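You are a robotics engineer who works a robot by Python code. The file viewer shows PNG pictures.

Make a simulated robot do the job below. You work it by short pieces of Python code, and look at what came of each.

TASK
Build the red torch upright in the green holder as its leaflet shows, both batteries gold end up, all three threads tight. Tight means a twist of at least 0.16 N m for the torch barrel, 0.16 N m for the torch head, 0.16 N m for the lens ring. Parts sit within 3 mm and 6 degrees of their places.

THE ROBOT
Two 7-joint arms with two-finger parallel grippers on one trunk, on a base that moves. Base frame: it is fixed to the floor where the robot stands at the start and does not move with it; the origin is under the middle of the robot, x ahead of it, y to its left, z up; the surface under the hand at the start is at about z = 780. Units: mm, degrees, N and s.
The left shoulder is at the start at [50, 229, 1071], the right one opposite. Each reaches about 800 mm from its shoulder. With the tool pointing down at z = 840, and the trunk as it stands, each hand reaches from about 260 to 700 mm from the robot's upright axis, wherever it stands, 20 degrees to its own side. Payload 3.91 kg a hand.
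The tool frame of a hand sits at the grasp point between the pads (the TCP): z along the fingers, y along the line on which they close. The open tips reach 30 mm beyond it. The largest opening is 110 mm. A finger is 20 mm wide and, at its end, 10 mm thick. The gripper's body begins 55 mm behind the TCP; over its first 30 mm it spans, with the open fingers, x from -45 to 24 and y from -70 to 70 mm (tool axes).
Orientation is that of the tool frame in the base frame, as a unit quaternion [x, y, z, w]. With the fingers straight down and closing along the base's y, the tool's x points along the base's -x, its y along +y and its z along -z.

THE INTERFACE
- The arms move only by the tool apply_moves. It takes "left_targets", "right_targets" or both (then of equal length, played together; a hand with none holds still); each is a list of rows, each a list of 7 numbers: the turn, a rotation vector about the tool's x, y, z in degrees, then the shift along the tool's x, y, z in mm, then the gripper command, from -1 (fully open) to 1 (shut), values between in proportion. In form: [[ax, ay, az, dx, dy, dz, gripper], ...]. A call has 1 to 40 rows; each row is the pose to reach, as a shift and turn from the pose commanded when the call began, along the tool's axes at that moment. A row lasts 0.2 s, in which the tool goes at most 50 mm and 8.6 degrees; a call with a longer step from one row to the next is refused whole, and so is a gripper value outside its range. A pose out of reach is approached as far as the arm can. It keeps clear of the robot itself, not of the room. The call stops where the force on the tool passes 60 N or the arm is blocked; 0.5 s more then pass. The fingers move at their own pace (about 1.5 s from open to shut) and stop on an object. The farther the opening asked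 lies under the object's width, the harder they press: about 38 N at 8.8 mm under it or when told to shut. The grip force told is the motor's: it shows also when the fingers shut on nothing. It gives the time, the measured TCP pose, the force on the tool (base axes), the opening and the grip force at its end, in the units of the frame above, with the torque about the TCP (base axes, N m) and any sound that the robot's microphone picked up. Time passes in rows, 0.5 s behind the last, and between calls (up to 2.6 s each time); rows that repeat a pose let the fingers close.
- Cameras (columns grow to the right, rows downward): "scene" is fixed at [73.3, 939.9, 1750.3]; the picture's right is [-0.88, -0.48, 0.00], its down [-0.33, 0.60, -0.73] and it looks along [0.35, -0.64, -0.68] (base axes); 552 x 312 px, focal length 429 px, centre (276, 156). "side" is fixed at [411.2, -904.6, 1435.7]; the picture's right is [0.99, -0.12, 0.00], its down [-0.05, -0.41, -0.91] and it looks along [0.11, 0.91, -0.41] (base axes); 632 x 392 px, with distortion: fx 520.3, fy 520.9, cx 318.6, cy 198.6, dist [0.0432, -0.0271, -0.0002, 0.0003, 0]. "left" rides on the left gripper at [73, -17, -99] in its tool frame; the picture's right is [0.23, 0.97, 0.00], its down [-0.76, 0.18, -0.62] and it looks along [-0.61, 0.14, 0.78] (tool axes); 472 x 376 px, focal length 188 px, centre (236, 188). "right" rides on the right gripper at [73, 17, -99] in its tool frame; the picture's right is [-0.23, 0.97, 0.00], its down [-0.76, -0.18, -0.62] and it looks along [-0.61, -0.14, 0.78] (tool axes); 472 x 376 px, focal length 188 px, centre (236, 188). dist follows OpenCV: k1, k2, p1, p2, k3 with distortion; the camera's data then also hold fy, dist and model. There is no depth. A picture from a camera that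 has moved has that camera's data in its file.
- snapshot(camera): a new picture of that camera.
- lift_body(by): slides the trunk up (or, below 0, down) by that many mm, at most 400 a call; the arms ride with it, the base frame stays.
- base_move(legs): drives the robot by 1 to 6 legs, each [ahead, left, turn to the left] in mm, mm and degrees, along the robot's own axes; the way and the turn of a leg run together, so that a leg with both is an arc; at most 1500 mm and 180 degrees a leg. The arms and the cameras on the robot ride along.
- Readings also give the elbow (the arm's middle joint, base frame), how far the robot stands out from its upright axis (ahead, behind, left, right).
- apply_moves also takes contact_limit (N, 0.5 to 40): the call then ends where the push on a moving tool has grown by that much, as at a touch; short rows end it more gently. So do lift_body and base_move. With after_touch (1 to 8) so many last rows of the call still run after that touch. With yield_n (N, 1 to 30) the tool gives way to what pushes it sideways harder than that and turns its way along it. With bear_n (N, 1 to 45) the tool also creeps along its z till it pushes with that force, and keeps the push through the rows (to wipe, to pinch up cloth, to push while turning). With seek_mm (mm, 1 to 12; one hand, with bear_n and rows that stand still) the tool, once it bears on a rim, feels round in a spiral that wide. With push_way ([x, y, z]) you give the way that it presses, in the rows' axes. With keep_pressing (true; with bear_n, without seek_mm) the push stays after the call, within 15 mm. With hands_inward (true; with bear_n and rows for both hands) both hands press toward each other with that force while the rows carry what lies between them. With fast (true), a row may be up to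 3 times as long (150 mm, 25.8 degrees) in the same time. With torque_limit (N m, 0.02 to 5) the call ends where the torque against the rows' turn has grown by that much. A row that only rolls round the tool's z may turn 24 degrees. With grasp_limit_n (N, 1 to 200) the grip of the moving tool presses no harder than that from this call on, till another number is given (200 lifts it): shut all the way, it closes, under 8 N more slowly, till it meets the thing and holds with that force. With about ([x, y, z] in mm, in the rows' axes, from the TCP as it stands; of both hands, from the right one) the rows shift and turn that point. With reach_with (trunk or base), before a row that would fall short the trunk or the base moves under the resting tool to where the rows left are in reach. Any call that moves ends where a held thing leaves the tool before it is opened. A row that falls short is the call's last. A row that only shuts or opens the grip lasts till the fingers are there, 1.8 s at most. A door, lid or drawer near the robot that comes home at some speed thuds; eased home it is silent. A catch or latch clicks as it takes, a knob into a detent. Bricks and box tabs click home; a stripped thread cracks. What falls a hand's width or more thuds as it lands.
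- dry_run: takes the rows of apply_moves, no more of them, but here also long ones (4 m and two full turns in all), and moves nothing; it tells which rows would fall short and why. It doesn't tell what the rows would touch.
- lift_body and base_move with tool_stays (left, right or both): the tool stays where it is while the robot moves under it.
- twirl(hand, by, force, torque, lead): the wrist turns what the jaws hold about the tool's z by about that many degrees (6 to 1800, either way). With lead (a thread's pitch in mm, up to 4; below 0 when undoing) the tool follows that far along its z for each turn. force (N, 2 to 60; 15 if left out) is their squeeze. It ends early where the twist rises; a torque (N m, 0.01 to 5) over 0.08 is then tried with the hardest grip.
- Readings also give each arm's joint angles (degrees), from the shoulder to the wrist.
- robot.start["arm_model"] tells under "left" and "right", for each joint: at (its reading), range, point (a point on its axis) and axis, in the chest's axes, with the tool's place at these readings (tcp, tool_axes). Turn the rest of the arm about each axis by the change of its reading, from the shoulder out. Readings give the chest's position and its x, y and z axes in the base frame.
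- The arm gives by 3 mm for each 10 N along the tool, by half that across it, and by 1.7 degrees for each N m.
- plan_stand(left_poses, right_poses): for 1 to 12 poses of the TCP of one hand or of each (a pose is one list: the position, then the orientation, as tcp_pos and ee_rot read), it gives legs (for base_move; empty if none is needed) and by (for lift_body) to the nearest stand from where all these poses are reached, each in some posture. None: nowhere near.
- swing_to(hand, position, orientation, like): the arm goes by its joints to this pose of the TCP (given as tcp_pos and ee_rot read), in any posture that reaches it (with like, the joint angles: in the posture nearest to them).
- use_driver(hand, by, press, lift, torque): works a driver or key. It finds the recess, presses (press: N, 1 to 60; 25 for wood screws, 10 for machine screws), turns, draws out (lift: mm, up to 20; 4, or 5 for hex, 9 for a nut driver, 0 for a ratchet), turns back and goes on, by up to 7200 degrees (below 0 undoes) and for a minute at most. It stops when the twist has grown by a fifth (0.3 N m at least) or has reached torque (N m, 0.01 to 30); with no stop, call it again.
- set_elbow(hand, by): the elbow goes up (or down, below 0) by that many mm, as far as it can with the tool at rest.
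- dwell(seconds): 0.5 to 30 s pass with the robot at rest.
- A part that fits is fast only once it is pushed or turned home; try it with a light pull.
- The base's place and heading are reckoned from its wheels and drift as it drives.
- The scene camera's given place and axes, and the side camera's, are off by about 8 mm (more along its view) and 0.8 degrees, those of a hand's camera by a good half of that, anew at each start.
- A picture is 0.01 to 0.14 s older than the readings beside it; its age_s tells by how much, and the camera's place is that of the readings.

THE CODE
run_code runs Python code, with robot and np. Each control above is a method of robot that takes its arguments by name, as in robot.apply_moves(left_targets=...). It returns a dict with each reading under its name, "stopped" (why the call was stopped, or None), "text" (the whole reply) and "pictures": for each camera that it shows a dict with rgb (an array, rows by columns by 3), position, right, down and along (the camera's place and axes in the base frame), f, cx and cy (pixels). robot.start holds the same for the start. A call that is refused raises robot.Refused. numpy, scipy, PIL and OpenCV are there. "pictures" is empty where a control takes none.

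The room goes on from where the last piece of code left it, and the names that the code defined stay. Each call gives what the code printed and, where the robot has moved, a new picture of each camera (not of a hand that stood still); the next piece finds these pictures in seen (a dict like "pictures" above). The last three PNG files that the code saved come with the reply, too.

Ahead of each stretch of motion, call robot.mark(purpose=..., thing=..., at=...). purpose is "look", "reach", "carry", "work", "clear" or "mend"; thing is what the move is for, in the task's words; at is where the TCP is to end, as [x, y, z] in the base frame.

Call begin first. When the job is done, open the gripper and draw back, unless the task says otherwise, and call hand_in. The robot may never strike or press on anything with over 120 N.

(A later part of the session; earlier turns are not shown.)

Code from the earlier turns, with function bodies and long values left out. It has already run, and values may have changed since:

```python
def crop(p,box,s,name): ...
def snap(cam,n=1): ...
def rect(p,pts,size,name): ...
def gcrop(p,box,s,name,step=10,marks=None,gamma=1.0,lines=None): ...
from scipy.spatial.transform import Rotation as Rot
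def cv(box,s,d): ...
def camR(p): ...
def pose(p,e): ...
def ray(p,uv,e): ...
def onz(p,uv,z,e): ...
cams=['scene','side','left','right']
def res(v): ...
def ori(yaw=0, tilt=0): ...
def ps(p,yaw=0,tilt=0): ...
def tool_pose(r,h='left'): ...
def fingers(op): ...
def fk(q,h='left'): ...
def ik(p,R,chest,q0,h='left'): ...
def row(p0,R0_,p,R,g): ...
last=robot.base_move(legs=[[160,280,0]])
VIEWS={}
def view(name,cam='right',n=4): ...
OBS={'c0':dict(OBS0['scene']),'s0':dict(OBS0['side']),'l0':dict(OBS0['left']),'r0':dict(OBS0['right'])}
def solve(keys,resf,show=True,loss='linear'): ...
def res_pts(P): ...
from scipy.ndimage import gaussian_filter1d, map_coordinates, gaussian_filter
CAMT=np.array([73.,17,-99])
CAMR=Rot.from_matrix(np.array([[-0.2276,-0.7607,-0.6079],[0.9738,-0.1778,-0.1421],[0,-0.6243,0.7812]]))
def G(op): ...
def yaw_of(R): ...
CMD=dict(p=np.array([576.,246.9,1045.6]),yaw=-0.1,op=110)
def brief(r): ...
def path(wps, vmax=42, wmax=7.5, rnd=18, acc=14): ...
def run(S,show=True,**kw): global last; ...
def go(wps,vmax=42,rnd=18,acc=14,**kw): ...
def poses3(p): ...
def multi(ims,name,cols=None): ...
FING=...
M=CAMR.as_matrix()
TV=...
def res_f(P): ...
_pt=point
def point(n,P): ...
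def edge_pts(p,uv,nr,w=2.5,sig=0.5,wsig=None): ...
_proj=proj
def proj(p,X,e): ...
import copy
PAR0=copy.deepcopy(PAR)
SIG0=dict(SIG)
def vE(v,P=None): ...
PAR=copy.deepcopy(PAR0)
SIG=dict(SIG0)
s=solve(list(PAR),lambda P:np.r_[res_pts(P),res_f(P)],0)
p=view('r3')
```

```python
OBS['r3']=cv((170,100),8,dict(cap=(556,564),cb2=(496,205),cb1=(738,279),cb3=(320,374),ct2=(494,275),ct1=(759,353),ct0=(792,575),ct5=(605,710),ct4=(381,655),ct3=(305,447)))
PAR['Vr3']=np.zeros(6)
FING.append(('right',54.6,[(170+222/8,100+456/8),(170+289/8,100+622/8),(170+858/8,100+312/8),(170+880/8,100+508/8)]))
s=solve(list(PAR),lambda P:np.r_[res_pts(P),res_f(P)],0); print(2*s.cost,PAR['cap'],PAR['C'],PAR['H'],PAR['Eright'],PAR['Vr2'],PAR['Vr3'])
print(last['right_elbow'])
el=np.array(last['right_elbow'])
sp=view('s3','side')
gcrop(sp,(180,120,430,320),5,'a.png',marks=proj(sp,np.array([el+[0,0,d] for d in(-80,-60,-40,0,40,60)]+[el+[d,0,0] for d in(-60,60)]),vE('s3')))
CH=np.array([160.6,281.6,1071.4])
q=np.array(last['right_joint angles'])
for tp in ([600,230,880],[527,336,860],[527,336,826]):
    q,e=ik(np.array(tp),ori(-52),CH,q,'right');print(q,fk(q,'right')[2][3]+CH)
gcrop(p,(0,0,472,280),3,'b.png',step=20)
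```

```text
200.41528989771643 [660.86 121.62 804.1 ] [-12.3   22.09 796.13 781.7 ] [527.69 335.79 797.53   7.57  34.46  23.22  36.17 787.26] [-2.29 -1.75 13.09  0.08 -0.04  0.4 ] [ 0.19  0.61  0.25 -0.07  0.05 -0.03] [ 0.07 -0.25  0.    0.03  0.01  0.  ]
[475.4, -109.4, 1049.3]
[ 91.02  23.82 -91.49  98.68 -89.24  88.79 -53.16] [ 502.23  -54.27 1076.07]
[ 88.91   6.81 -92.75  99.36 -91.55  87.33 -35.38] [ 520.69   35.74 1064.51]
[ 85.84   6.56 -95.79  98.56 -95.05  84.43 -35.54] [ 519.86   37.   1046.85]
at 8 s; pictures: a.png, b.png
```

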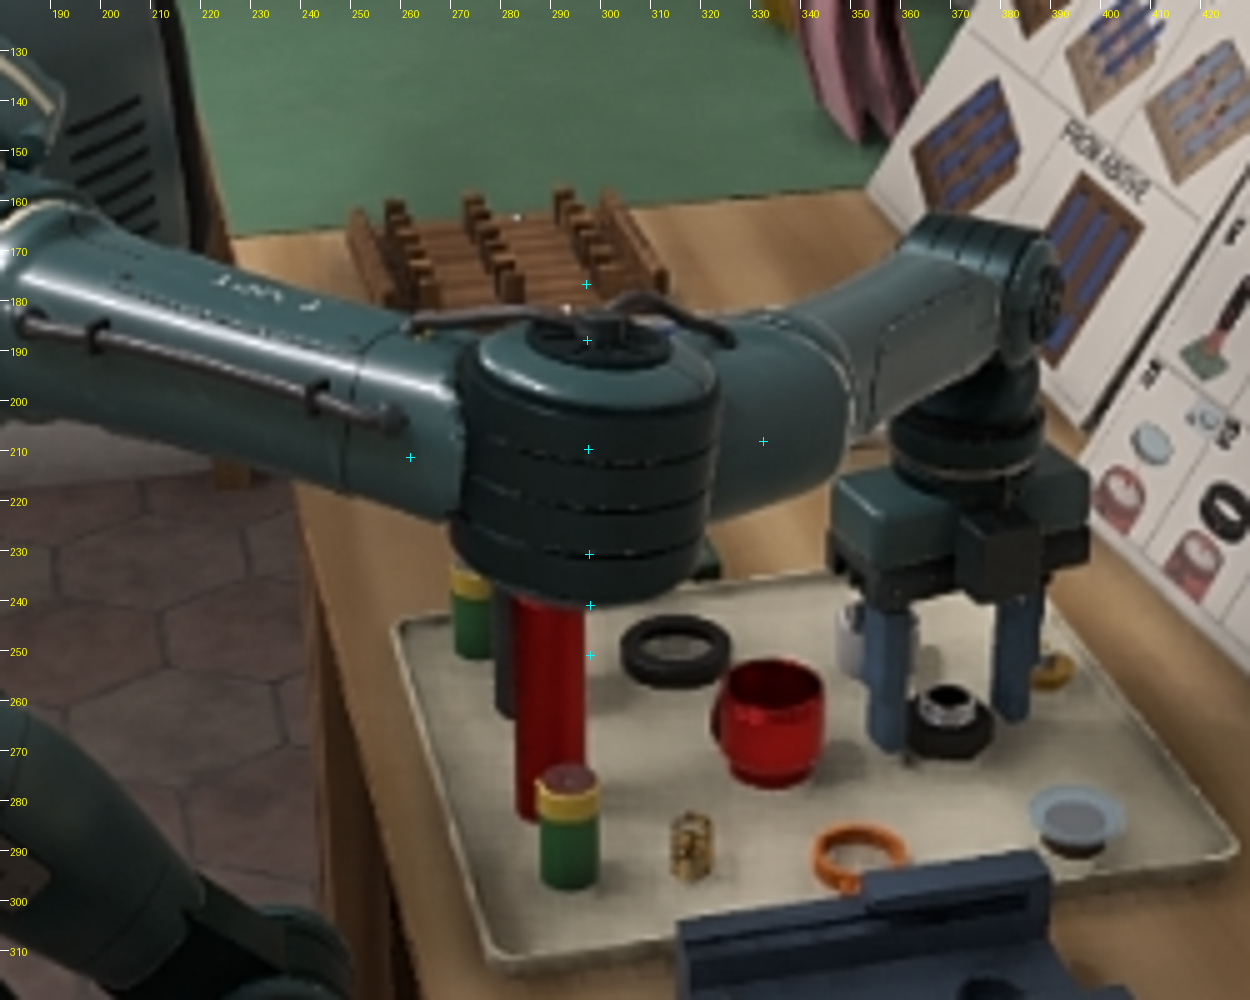

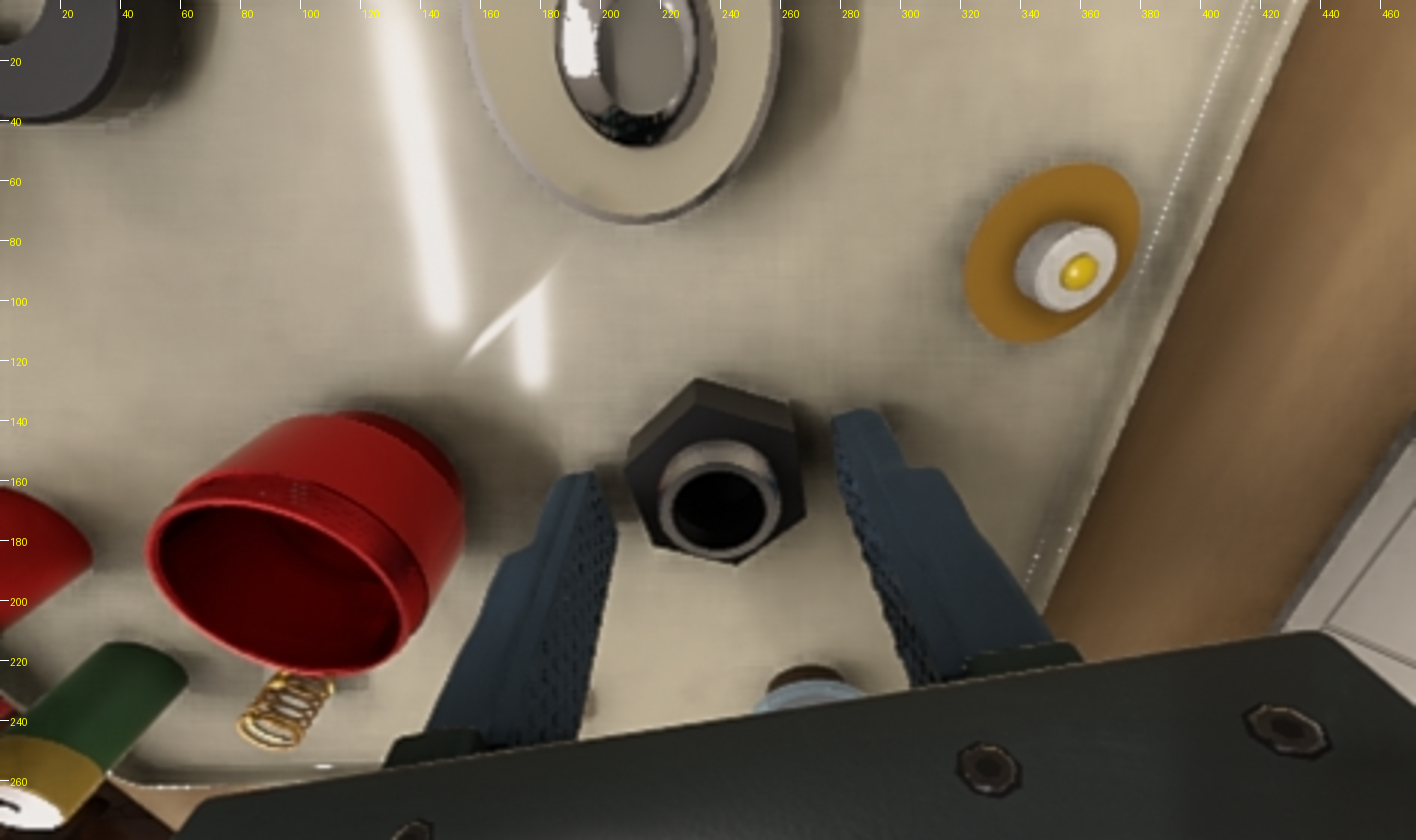

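```python
def grip(force,**kw):
    return run([np.r_[CMD['p'],CMD['yaw'],0]],grasp_limit_n=force,**kw)
grip(20)
p=view('r4');poses3(p)
if 33<last['right_opening']<41:
    robot.mark(purpose='carry',thing='tail cap',at=[527.6,336,827])
    go([(660.7,122,885,-72.1,0),(527.6,336,885,-52.4,0),(527.6,336,858,-52.4,0)])
    p=view('r5');poses3(p)
    gcrop(p,(160,70,320,220),8,'a.png',gamma=0.7,marks=proj(p,np.array([point(n,PAR) for n in ['sNL','sNH','sFL','sFH']+[a+str(i) for a in 'oi' for i in range(6)]]),vE('r5')))
```

```text
1 rows
t 9.2 stopped: None | tcp [661.1 121.1 821.8] yaw -72.2 lean [-0.16 -0.03] F [0.4, 0.0, -0.7] M [-0.01, -0.01, 0.01] open 37.3 grip 17.4 q [85.5, 35.3, -94.5, 89.8, -93.6, 83.0, -53.1] chest [161.3, 282.0, 1071.8]
    right_mean force: [0.05, -0.02, -0.05]
    right joints allow a turn about the tool's z of: [220.0, -110.0]
cmd [660.7 122.  820.5] -72.1 | tcp [661.1 121.1 821.8] -72.18 | cam [660.75 121.52 820.43] -72.01 [-0.19  0.12] | fk [ 500.73 -160.08 -250.72]
11 rows
t 11.8 stopped: None | tcp [528.2 335.7 858.5] yaw -52.5 lean [0.05 0.1 ] F [-1.1, 0.4, -0.3] M [-0.01, -0.01, 0.01] open 37.3 grip 17.1 q [89.5, 6.8, -93.5, 99.3, -91.0, 86.5, -35.1] chest [160.6, 282.3, 1070.7]
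    right joints allow a turn about the tool's z of: [210.0, -130.0]
cmd [527.6 336.  858. ] -52.4 | tcp [528.2 335.7 858.5] -52.46 | cam [527.14 335.9  858.32] -52.46 [-0.15  0.08] | fk [ 366.59   54.42 -212.3 ]
at 12 s; pictures: scene, right, side, a.png
```

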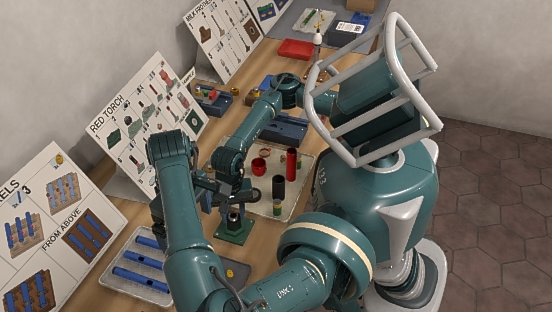

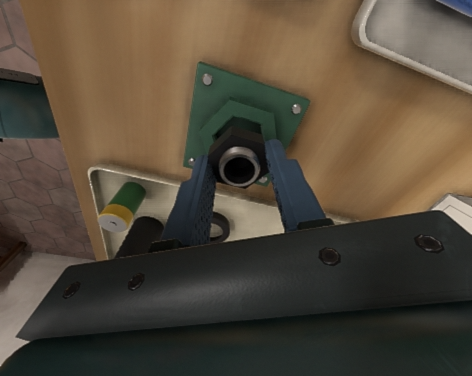

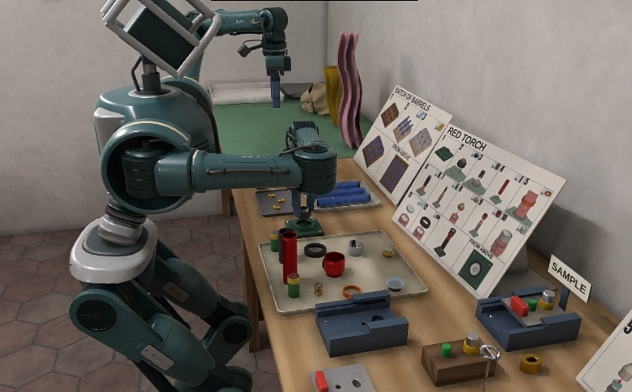

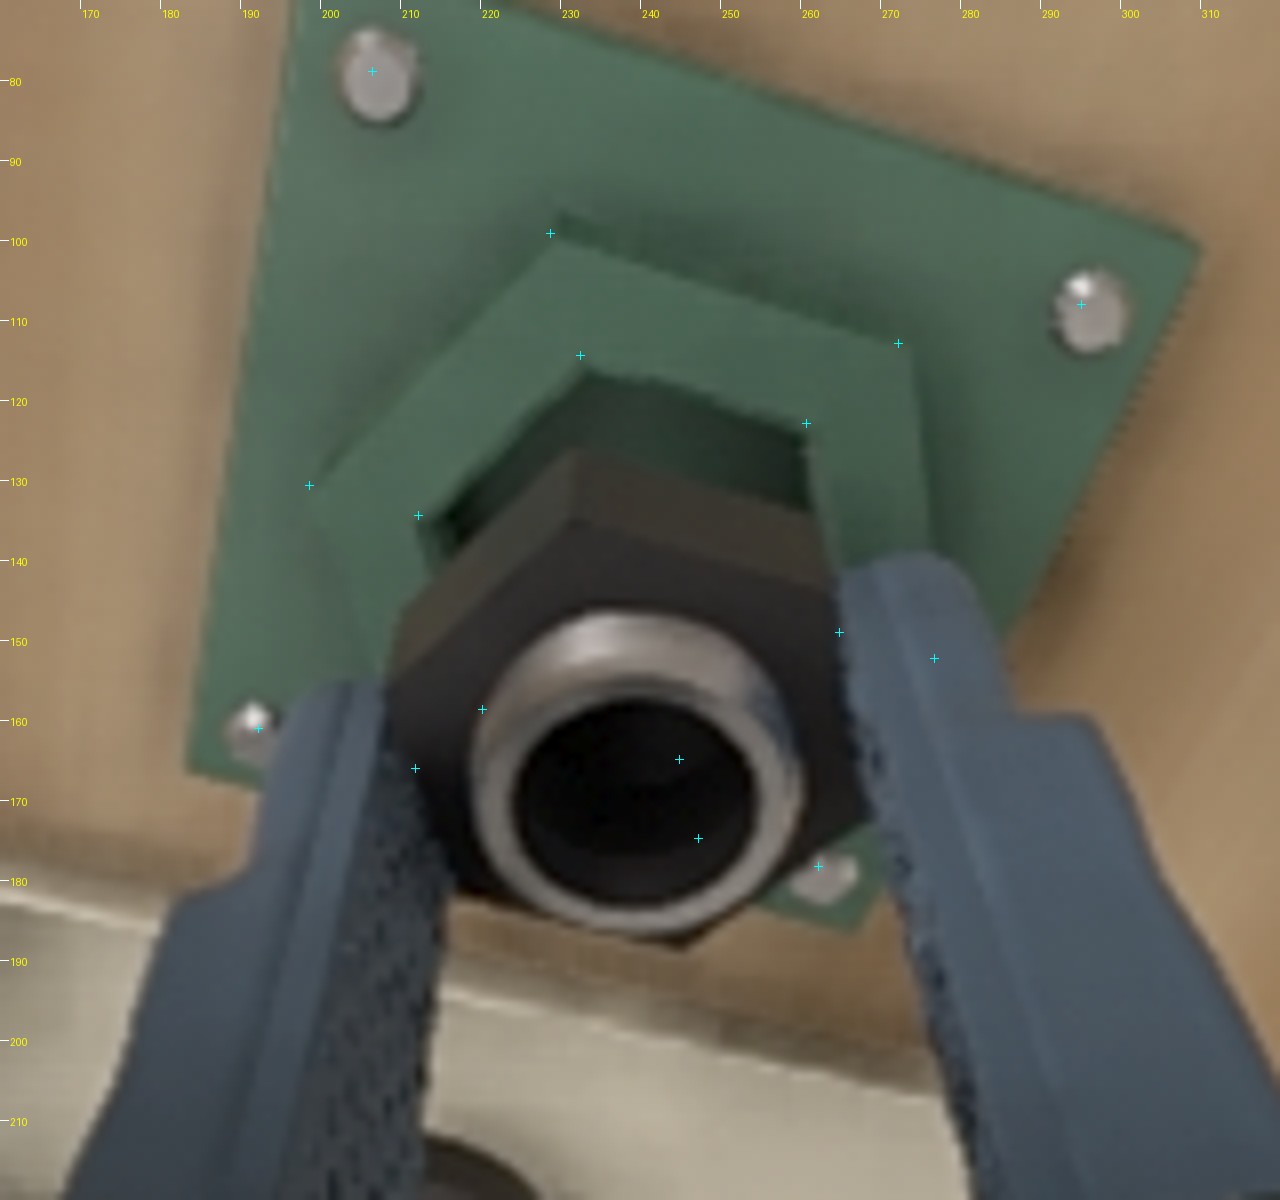

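```python
OBS['r5']=cv((160,70),8,dict(sNH=(379,76),sFH=(1091,312),sNL=(256,734),sFL=(823,872),o2=(556,236),o1=(910,349),o3=(311,488),i2=(587,363),i1=(806,431),i3=(416,523)))
PAR['Vr5']=np.zeros(6)
def allkeys(): return [k for k in PAR if not k.startswith('_')]
s=solve(allkeys(),lambda P:np.r_[res_pts(P),res_f(P)],0); print(2*s.cost,PAR['cap'],PAR['C'],PAR['H'],PAR['Eright'],PAR['Vr5'])
def toolpose(v):
    t,R=pose(VIEWS[v],vE(v)); tt,Rt=pose(TV['right'],PAR['Eright'])
    Rw=R@Rt.T; return t-Rw@tt,Rot.from_matrix(Rw)
t,R=toolpose('r5');print(t,yaw_of(R),np.degrees(R.apply([0,0,1])[:2]))
t3,R3=toolpose('r3');c3=R3.inv().apply(PAR['cap']-t3);print('cap in tool before',c3)
c=onz(TV['right'],(160+636/8,70+802/8),c3[2],PAR['Eright']);print('cap in tool',c, 'world',t+R.apply(c+[0,0,22]))
```

```text
222.26677919654728 [660.86 121.83 804.68] [-12.31  22.   796.69 782.34] [527.92 335.84 798.22   7.44  34.55  23.16  36.18 788.05] [-2.4  -1.8  13.12  0.06 -0.    0.42] [-0.15 -0.32  0.26  0.02  0.   -0.04]
[526.95 335.95 857.89] -52.42711382917638 [-0.19  0.09]
cap in tool before [ 0.18  0.02 15.84]
cap in tool [ 0.48  0.02 15.84] world [526.55 336.4  820.05]
at 12 s; pictures: none, as the robot has not moved
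```

```python
S=[[528.5,335.6,853,-52.5,0],[528.8,335.5,848,-52.5,0],[528.8,335.5,843,-52.5,0],[528.8,335.5,839,-52.5,0]]+[[528.8,335.5,z,-52.5,0] for z in (836.5,834.5,832.5,830.5,829)]
run(S,contact_limit=5)
p=view('r6');poses3(p)
gcrop(p,(160,70,320,220),8,'a.png',gamma=0.7,marks=proj(p,np.array([point(n,PAR) for n in ['sNL','sNH','sFL','sFH']+[a+str(i) for a in 'oi' for i in range(6)]]),vE('r6')))
```

```text
9 rows
t 13.8 stopped: None | tcp [529.4 334.2 831.2] yaw -52.5 lean [0.2  0.15] F [1.7, 0.7, 3.3] M [-0.07, 0.03, 0.05] open 37.3 grip 17.5 q [87.5, 6.7, -96.6, 98.8, -93.6, 83.4, -35.3] chest [160.4, 283.7, 1071.3]
    right joints allow a turn about the tool's z of: [210.0, -130.0]
cmd [528.8 335.5 829. ] -52.5 | tcp [529.4 334.2 831.2] -52.46 | cam [528.54 335.3  831.31] -52.45 [0.07 0.19] | fk [ 367.26   53.78 -240.65]
at 14 s; pictures: scene, right, side, a.png
```

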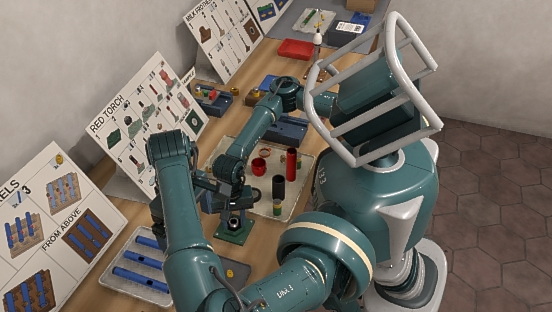

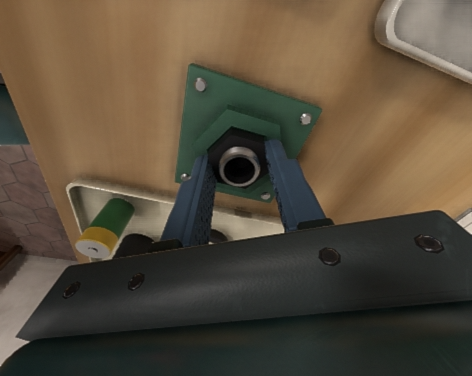

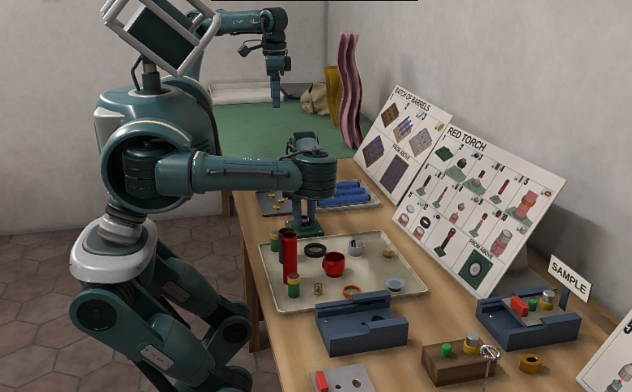

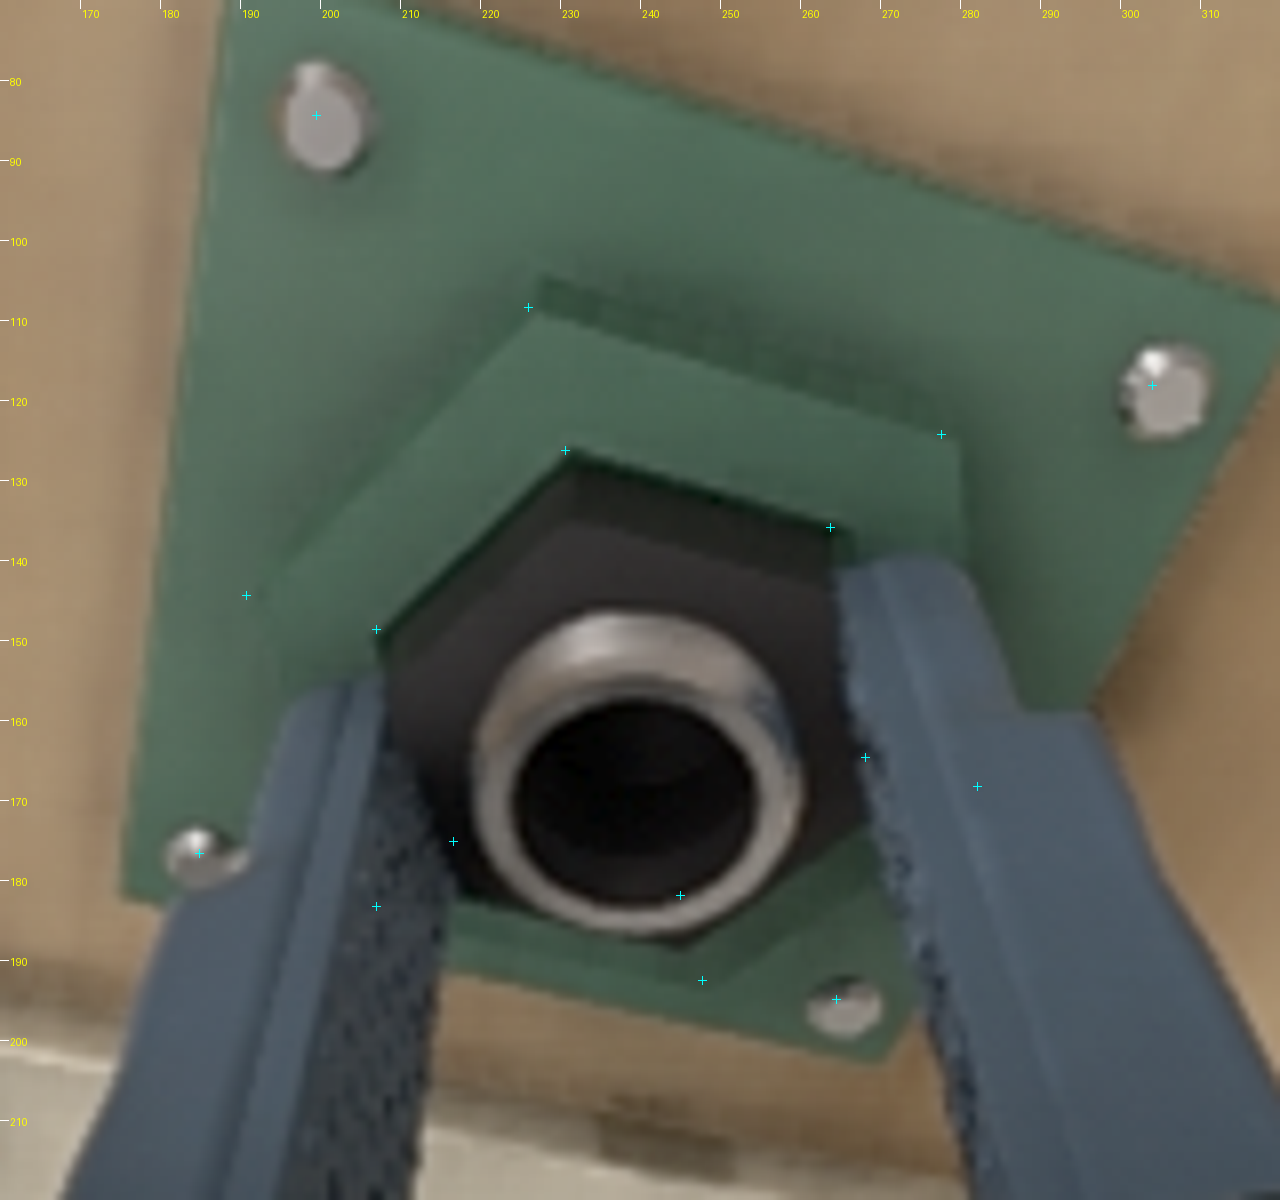

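```python
OBS['r6']=cv((160,70),8,dict(sNH=(323,122),sFH=(1165,393),sNL=(199,859),sFL=(845,1008),o2=(537,309),o1=(958,440),i2=(574,448),i1=(848,529)))
PAR['Vr6']=np.zeros(6)
s=solve(allkeys(),lambda P:np.r_[res_pts(P),res_f(P)],0); print(2*s.cost,PAR['cap'],PAR['C'],PAR['H'],PAR['Eright'],PAR['Vr5'],PAR['Vr6'])
t,R=toolpose('r6');print(t,yaw_of(R),np.degrees(R.apply([0,0,1])[:2]))
print('holder in tool',R.inv().apply(PAR['H'][:3]-t))
t3,R3=toolpose('r3');c3=R3.inv().apply(PAR['cap']-t3);print('cap in tool before',c3)
c=onz(TV['right'],(160+636/8,70+802/8),c3[2],PAR['Eright']);print('cap in tool',c, 'world',t+R.apply(c+[0,0,22]))
view('l6','left');view('s6','side',8);view('c6','scene')
multi([gcrop(VIEWS['r5'],(195,110,285,200),8,None,gamma=0.5),gcrop(VIEWS['r6'],(195,110,285,200),8,None,gamma=0.5)],'a.png')
multi([gcrop(VIEWS['l6'],(75,55,155,135),9,None,gamma=0.6),gcrop(VIEWS['s6'],(275,190,335,250),12,None,gamma=0.6)],'b.png')
```

```text
247.16890554032025 [660.89 122.1  805.2 ] [-12.33  21.91 797.24 782.94] [528.16 336.   798.69   7.38  34.58  23.3   36.11 788.87] [-2.58 -1.83 13.16  0.04  0.06  0.47] [ 0.05 -0.19  0.02  0.    0.01 -0.02] [-0.41 -0.29  0.49  0.03 -0.02 -0.03]
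[528.14 335.08 830.71] -52.440052184127836 [0.03 0.21]
holder in tool [ 0.63  0.49 32.02]
cap in tool before [ 0.46  0.06 15.38]
cap in tool [ 0.78  0.04 15.38] world [527.72 335.86 793.34]
at 14 s; pictures: a.png, b.png
```

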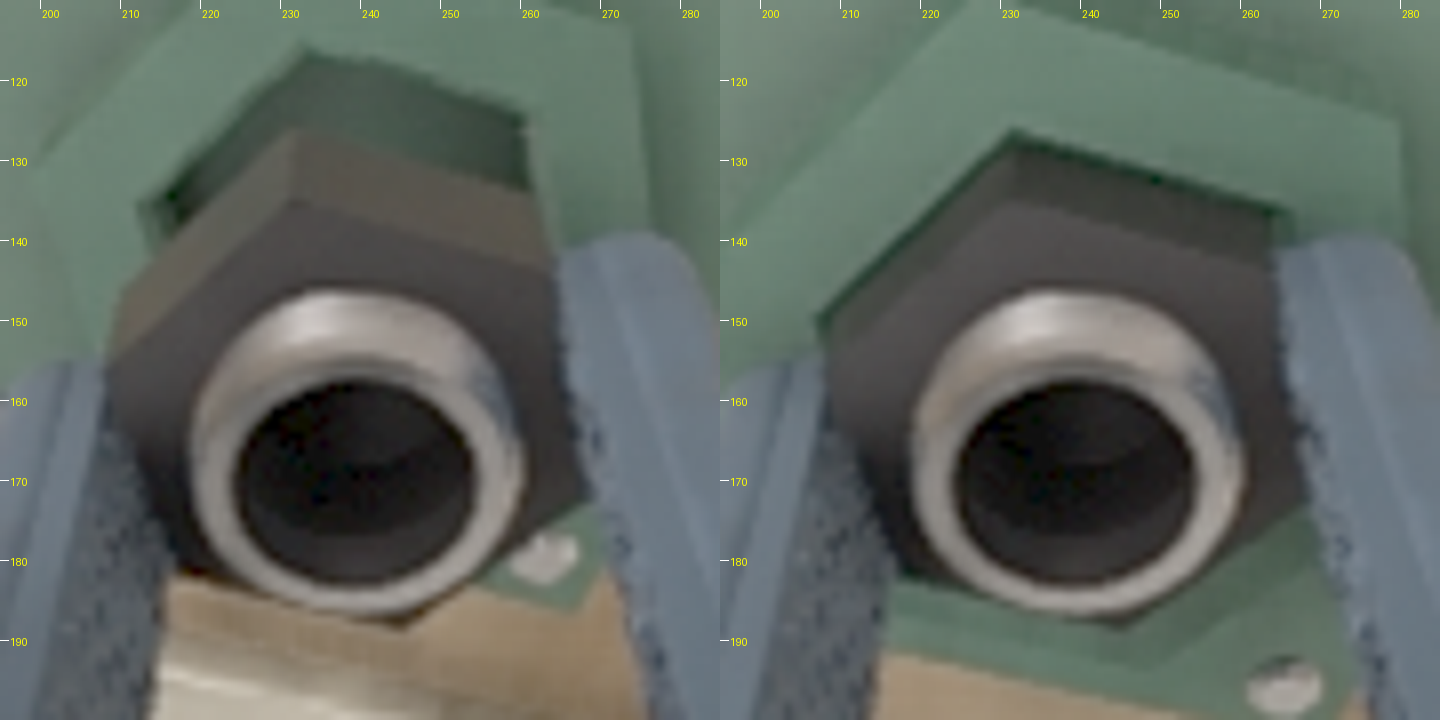

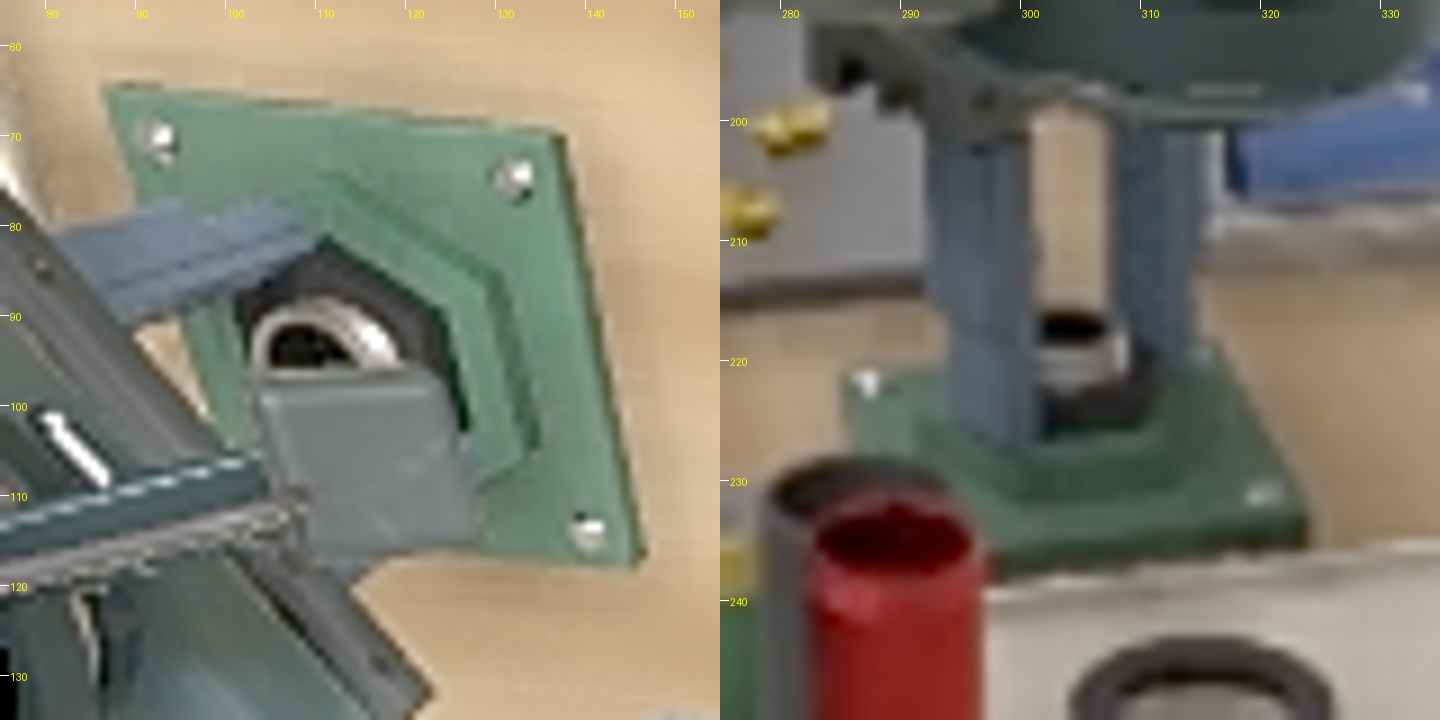

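```python
robot.mark(purpose='clear',thing='tail cap',at=[528.8,335.5,833])
run([[528.8,335.5,831,-52.5,44],[528.8,335.5,833,-52.5,46]])
p=view('r7');poses3(p)
view('l7','left');view('s7','side',8)
gcrop(p,(160,70,320,220),8,'a.png',gamma=0.6)
multi([gcrop(VIEWS['l7'],(75,55,155,135),9,None,gamma=0.6),gcrop(VIEWS['s7'],(275,190,335,250),12,None,gamma=0.6)],'b.png')
```

```text
2 rows
t 14.6 stopped: None | tcp [528.6 335.1 833.9] yaw -52.5 lean [0.2  0.15] F [0.1, 0.3, -0.8] M [0.06, 0.0, 0.03] open 46.5 grip 0.1 q [87.8, 6.7, -96.4, 98.8, -93.3, 83.7, -35.3] chest [160.4, 283.6, 1071.2]
    right joints allow a turn about the tool's z of: [210.0, -130.0]
cmd [528.8 335.5 833. ] -52.5 | tcp [528.6 335.1 833.9] -52.46 | cam [527.88 335.13 833.9 ] -52.39 [0.06 0.19] | fk [ 367.71   53.53 -237.88]
at 15 s; pictures: scene, right, side, a.png, b.png
```

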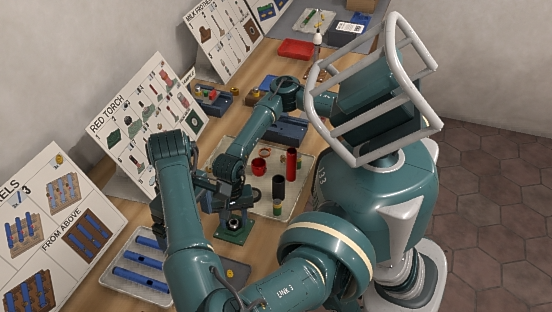

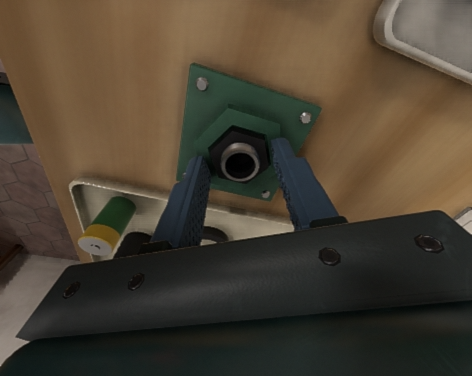

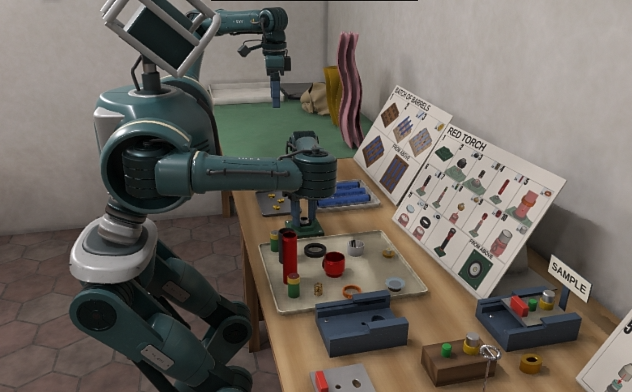

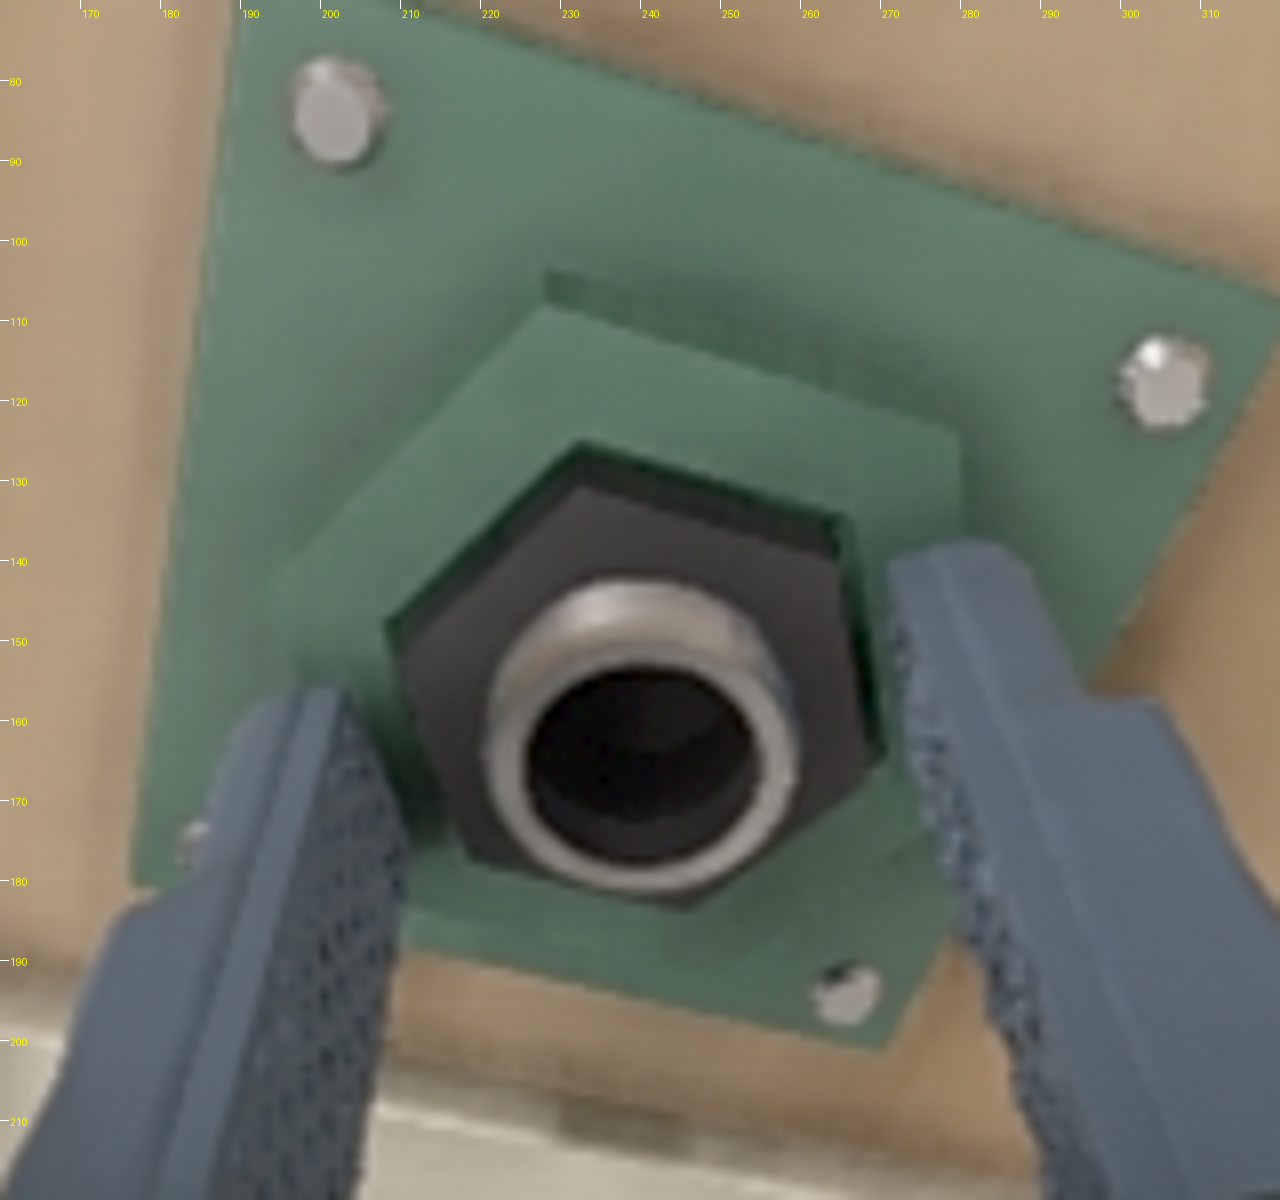

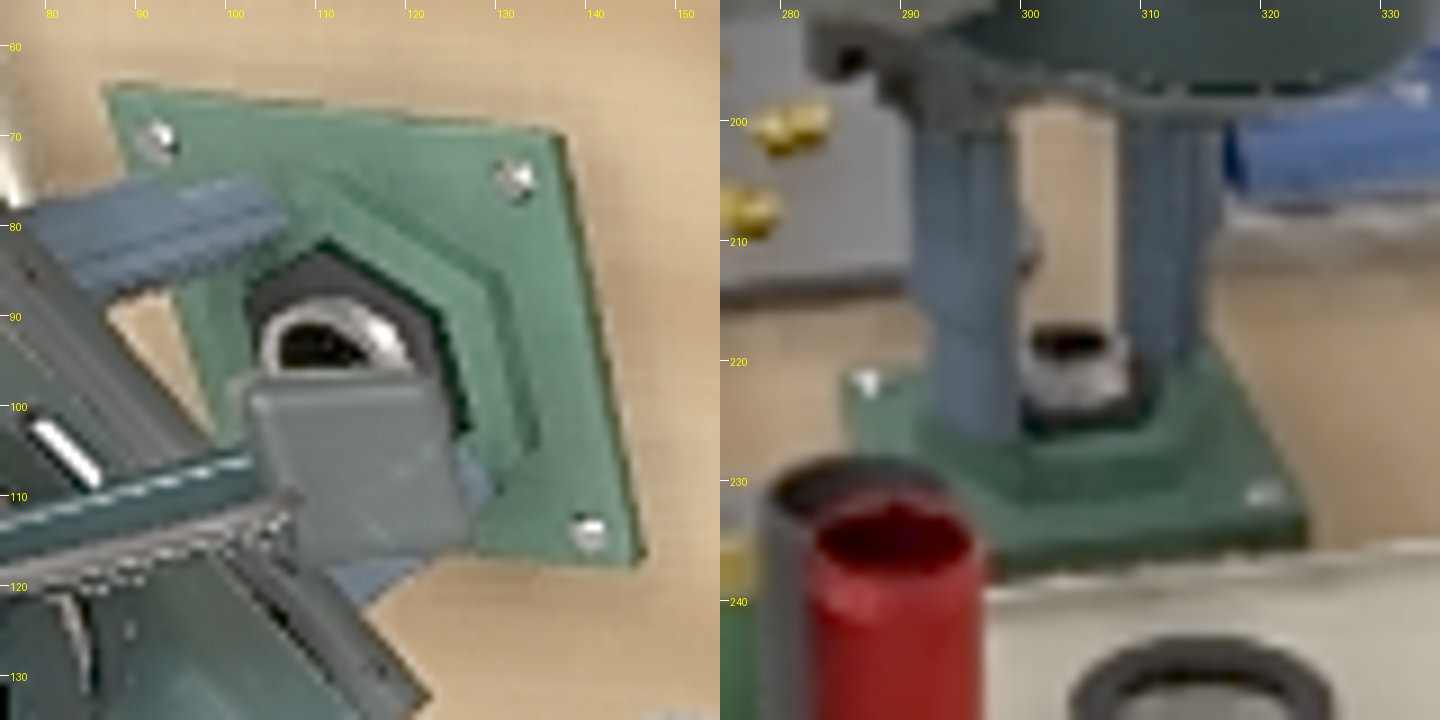

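```python
OBS['r7']=cv((160,70),8,dict(sNH=(335,117),sFH=(1167,386),sFL=(846,997),o2=(544,301),o1=(960,430),i2=(581,439),i1=(851,517),i3=(385,623),i0=(887,753),dt2=(584,486),dt1=(838,563),dt5=(688,911),dt4=(467,858),dt3=(399,656)))
PAR['Vr7']=np.zeros(6);PAR['D']=np.array([528,336,7.4,804.])
_pt2=point
def point(n,P):
    if n[:2]=='dt':
        D=P['D'];a=np.radians(D[2]+60*int(n[2]));r=P['C'][1]
        return np.array([D[0]+r*np.cos(a),D[1]+r*np.sin(a),D[3]])
    return _pt2(n,P)
EDG={}
def circ(P,obj,key,a):
    c=P[obj];r,z=P[key]
    return np.stack([c[0]+r*np.cos(a),c[1]+r*np.sin(a),z+0*a],1)
def vproj(v,X,P=None):
    return proj(VIEWS[v],X,vE(v,P))
def add_edge(v,obj,key,arc=(-180,180),w=2.0,minst=3,excl=None):
    # arc in degrees from the direction toward the camera
    p=VIEWS[v];d=p['position'][:2]-PAR[obj][:2];a0=np.arctan2(d[1],d[0])
    a=a0+np.radians(np.linspace(*arc,100));L=np.linalg.norm(np.diff(vproj(v,circ(PAR,obj,key,a)),axis=0),axis=1).sum()
    a=a0+np.radians(np.linspace(*arc,int(np.clip(L/3,5,30)),endpoint=False))
    uv=vproj(v,circ(PAR,obj,key,a));tn=vproj(v,circ(PAR,obj,key,a+1e-3))-uv;tn/=np.linalg.norm(tn,axis=1)[:,None]
    nr=np.stack([tn[:,1],-tn[:,0]],1);e,st=edge_pts(p,uv,nr,w)
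    ok=(st>minst)&(uv[:,0]>3)&(uv[:,1]>3)&(uv[:,0]<p['rgb'].shape[1]-3)
    if excl: ok&=~np.array([excl(*q) for q in uv])
    EDG[(v,obj,key)]=(a[ok],e[ok],nr[ok],dict(arc=arc,w=w,minst=minst,excl=excl))
def re_edge(w=None,sel=None):
    for k,e in list(EDG.items()):
        if sel and not sel(k): continue
        o=dict(e[3]); 
        if w:o['w']=w
        add_edge(*k,**o)
def res_e(P,sel=None):
    return np.concatenate([np.zeros(0)]+[((vproj(k[0],circ(P,k[1],k[2],e[0]),P)-e[1])*e[2]).sum(1)/0.35 for k,e in EDG.items() if len(e[0]) and (sel is None or sel(k))])
PRI={}
def res_p(P): return np.concatenate([[(P['H'][2]-800.3)/0.7]]+[(P[k]-m)/s for k,(m,s) in PRI.items()])
def newc(key,r,z,sr=3,sz=6): PAR[key]=np.array([r,z],float);PRI[key]=(PAR[key].copy(),np.array([sr,sz]))
def res_all(P): return np.r_[res_pts(P),res_f(P),res_e(P),res_p(P)]
def showe(v,box,s,name=None,gamma=0.7):
    L=[];Mk=[]
    for k,e in EDG.items():
        if k[0]==v and len(e[0]): L.append(vproj(v,circ(PAR,k[1],k[2],np.linspace(e[0].min(),e[0].max(),60))));Mk+=list(e[1])
    return gcrop(VIEWS[v],box,s,name,gamma=gamma,lines=L,marks=Mk)
s=solve(allkeys(),res_all,0,'soft_l1')
newc('cap.in',9.8,805.5);newc('D.in',9.8,812);newc('head.in',20.5,825)
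for v in('r2','r3'): add_edge(v,'cap','cap.in');add_edge(v,'head','head.in',w=3)
add_edge('r7','D','D.in')
s=solve(allkeys(),res_all,0,'soft_l1');re_edge(1.5)
s=solve(allkeys(),res_all,2,'soft_l1')
multi([showe('r2',(95,90,275,190),7),showe('r3',(40,120,275,235),5.4)],'a.png',1)
t,R=tool_pose(robot.start,'left')
gcrop(VIEWS['s0'],(150,40,240,130),10,'b.png',marks=vproj('s0',t+R.apply(np.array([[73,-17,-99],[73,-17,-89],[73,-17,-79],[24,-70,-55],[-45,-70,-55],[0,-60,0]]))))
```

```text
chi2 330.1 n 541
barrel [473.12  86.7  899.93] +- [0.44 0.75 0.96]
batA [477.59  32.05 830.31] +- [0.52 0.59 0.78]
batB [448.13 229.45 831.39] +- [0.4 0.5 0.7]
bulb [718.85 173.2  801.4 ] +- [0.52 0.46 0.95]
cap [660.85 122.84 806.59] +- [0.31 0.47 0.78]
head [574.84 109.4  824.6 ] +- [0.5  0.54 1.12]
lens [699.64  35.56 796.08] +- [0.55 0.71 0.94]
lring [544.05 207.64 793.48] +- [0.47 0.52 0.91]
oring [601.73  25.34 789.94] +- [0.61 0.67 0.98]
refl [641.88 196.21 807.14] +- [0.57 0.61 0.93]
sleeve [471.62 174.56 862.31] +- [0.51 0.57 0.86]
spring [530.07  31.46 803.62] +- [0.51 0.57 0.83]
H [528.17 336.26 799.9    7.37  34.61  23.54  36.04 790.12] +- [0.29 0.34 0.58 0.11 0.11 0.1  0.1  0.62]
Escene [ 4.18 -5.51  6.99 -0.03  0.38  1.33] +- [4.04 4.18 3.37 0.18 0.18 0.17]
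Eside [-2.48 11.56  6.37  0.24  0.18 -0.4 ] +- [2.91 3.84 3.49 0.17 0.13 0.19]
Eleft [ 1.76 -1.81 -2.15  0.17  0.14  0.25] +- [0.38 0.5  0.7  0.12 0.11 0.09]
Eright [-2.6  -1.8  12.57 -0.01  0.06  0.49] +- [0.28 0.38 0.62 0.11 0.1  0.08]
Vr0 [ 0.96  0.   -0.03  0.02  0.1   0.13] +- [0.63 0.37 0.38 0.07 0.08 0.08]
Vr1 [-0.38  0.4  -0.16 -0.03 -0.04 -0.05] +- [0.39 0.38 0.34 0.07 0.07 0.07]
Vl0 [ 0.37  0.13 -0.04 -0.06  0.12  0.02] +- [0.43 0.38 0.39 0.07 0.08 0.07]
Vl1 [ 0.02 -0.2  -0.33  0.07 -0.06  0.04] +- [0.37 0.39 0.43 0.08 0.07 0.07]
F [ 9.55  0.77 29.68] +- [0.1  0.2  0.48]
C [-12.29  21.74 798.9  784.74] +- [0.23 0.14 0.86 0.98]
Vr2 [ 0.1   0.31  0.17 -0.07  0.03  0.08] +- [0.31 0.32 0.32 0.08 0.07 0.08]
Vr3 [ 0.32  0.08 -0.26  0.01  0.   -0.13] +- [0.3  0.29 0.32 0.08 0.07 0.1 ]
Vr5 [ 0.08 -0.04 -0.11 -0.01  0.02 -0.02] +- [0.27 0.27 0.33 0.07 0.07 0.07]
Vr6 [-0.29 -0.09  0.27  0.01 -0.01 -0.03] +- [0.27 0.27 0.33 0.07 0.07 0.08]
Vr7 [-0.18 -0.25  0.66  0.02 -0.04 -0.  ] +- [0.27 0.27 0.38 0.07 0.08 0.07]
D [527.77 336.04   6.74 805.26] +- [0.37 0.58 0.33 1.14]
cap.in [ 10.11 807.21] +- [0.07 0.81]
D.in [ 10.13 813.72] +- [0.1  1.07]
head.in [ 21.18 824.98] +- [0.13 0.84]
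at 15 s; pictures: a.png, b.png
```

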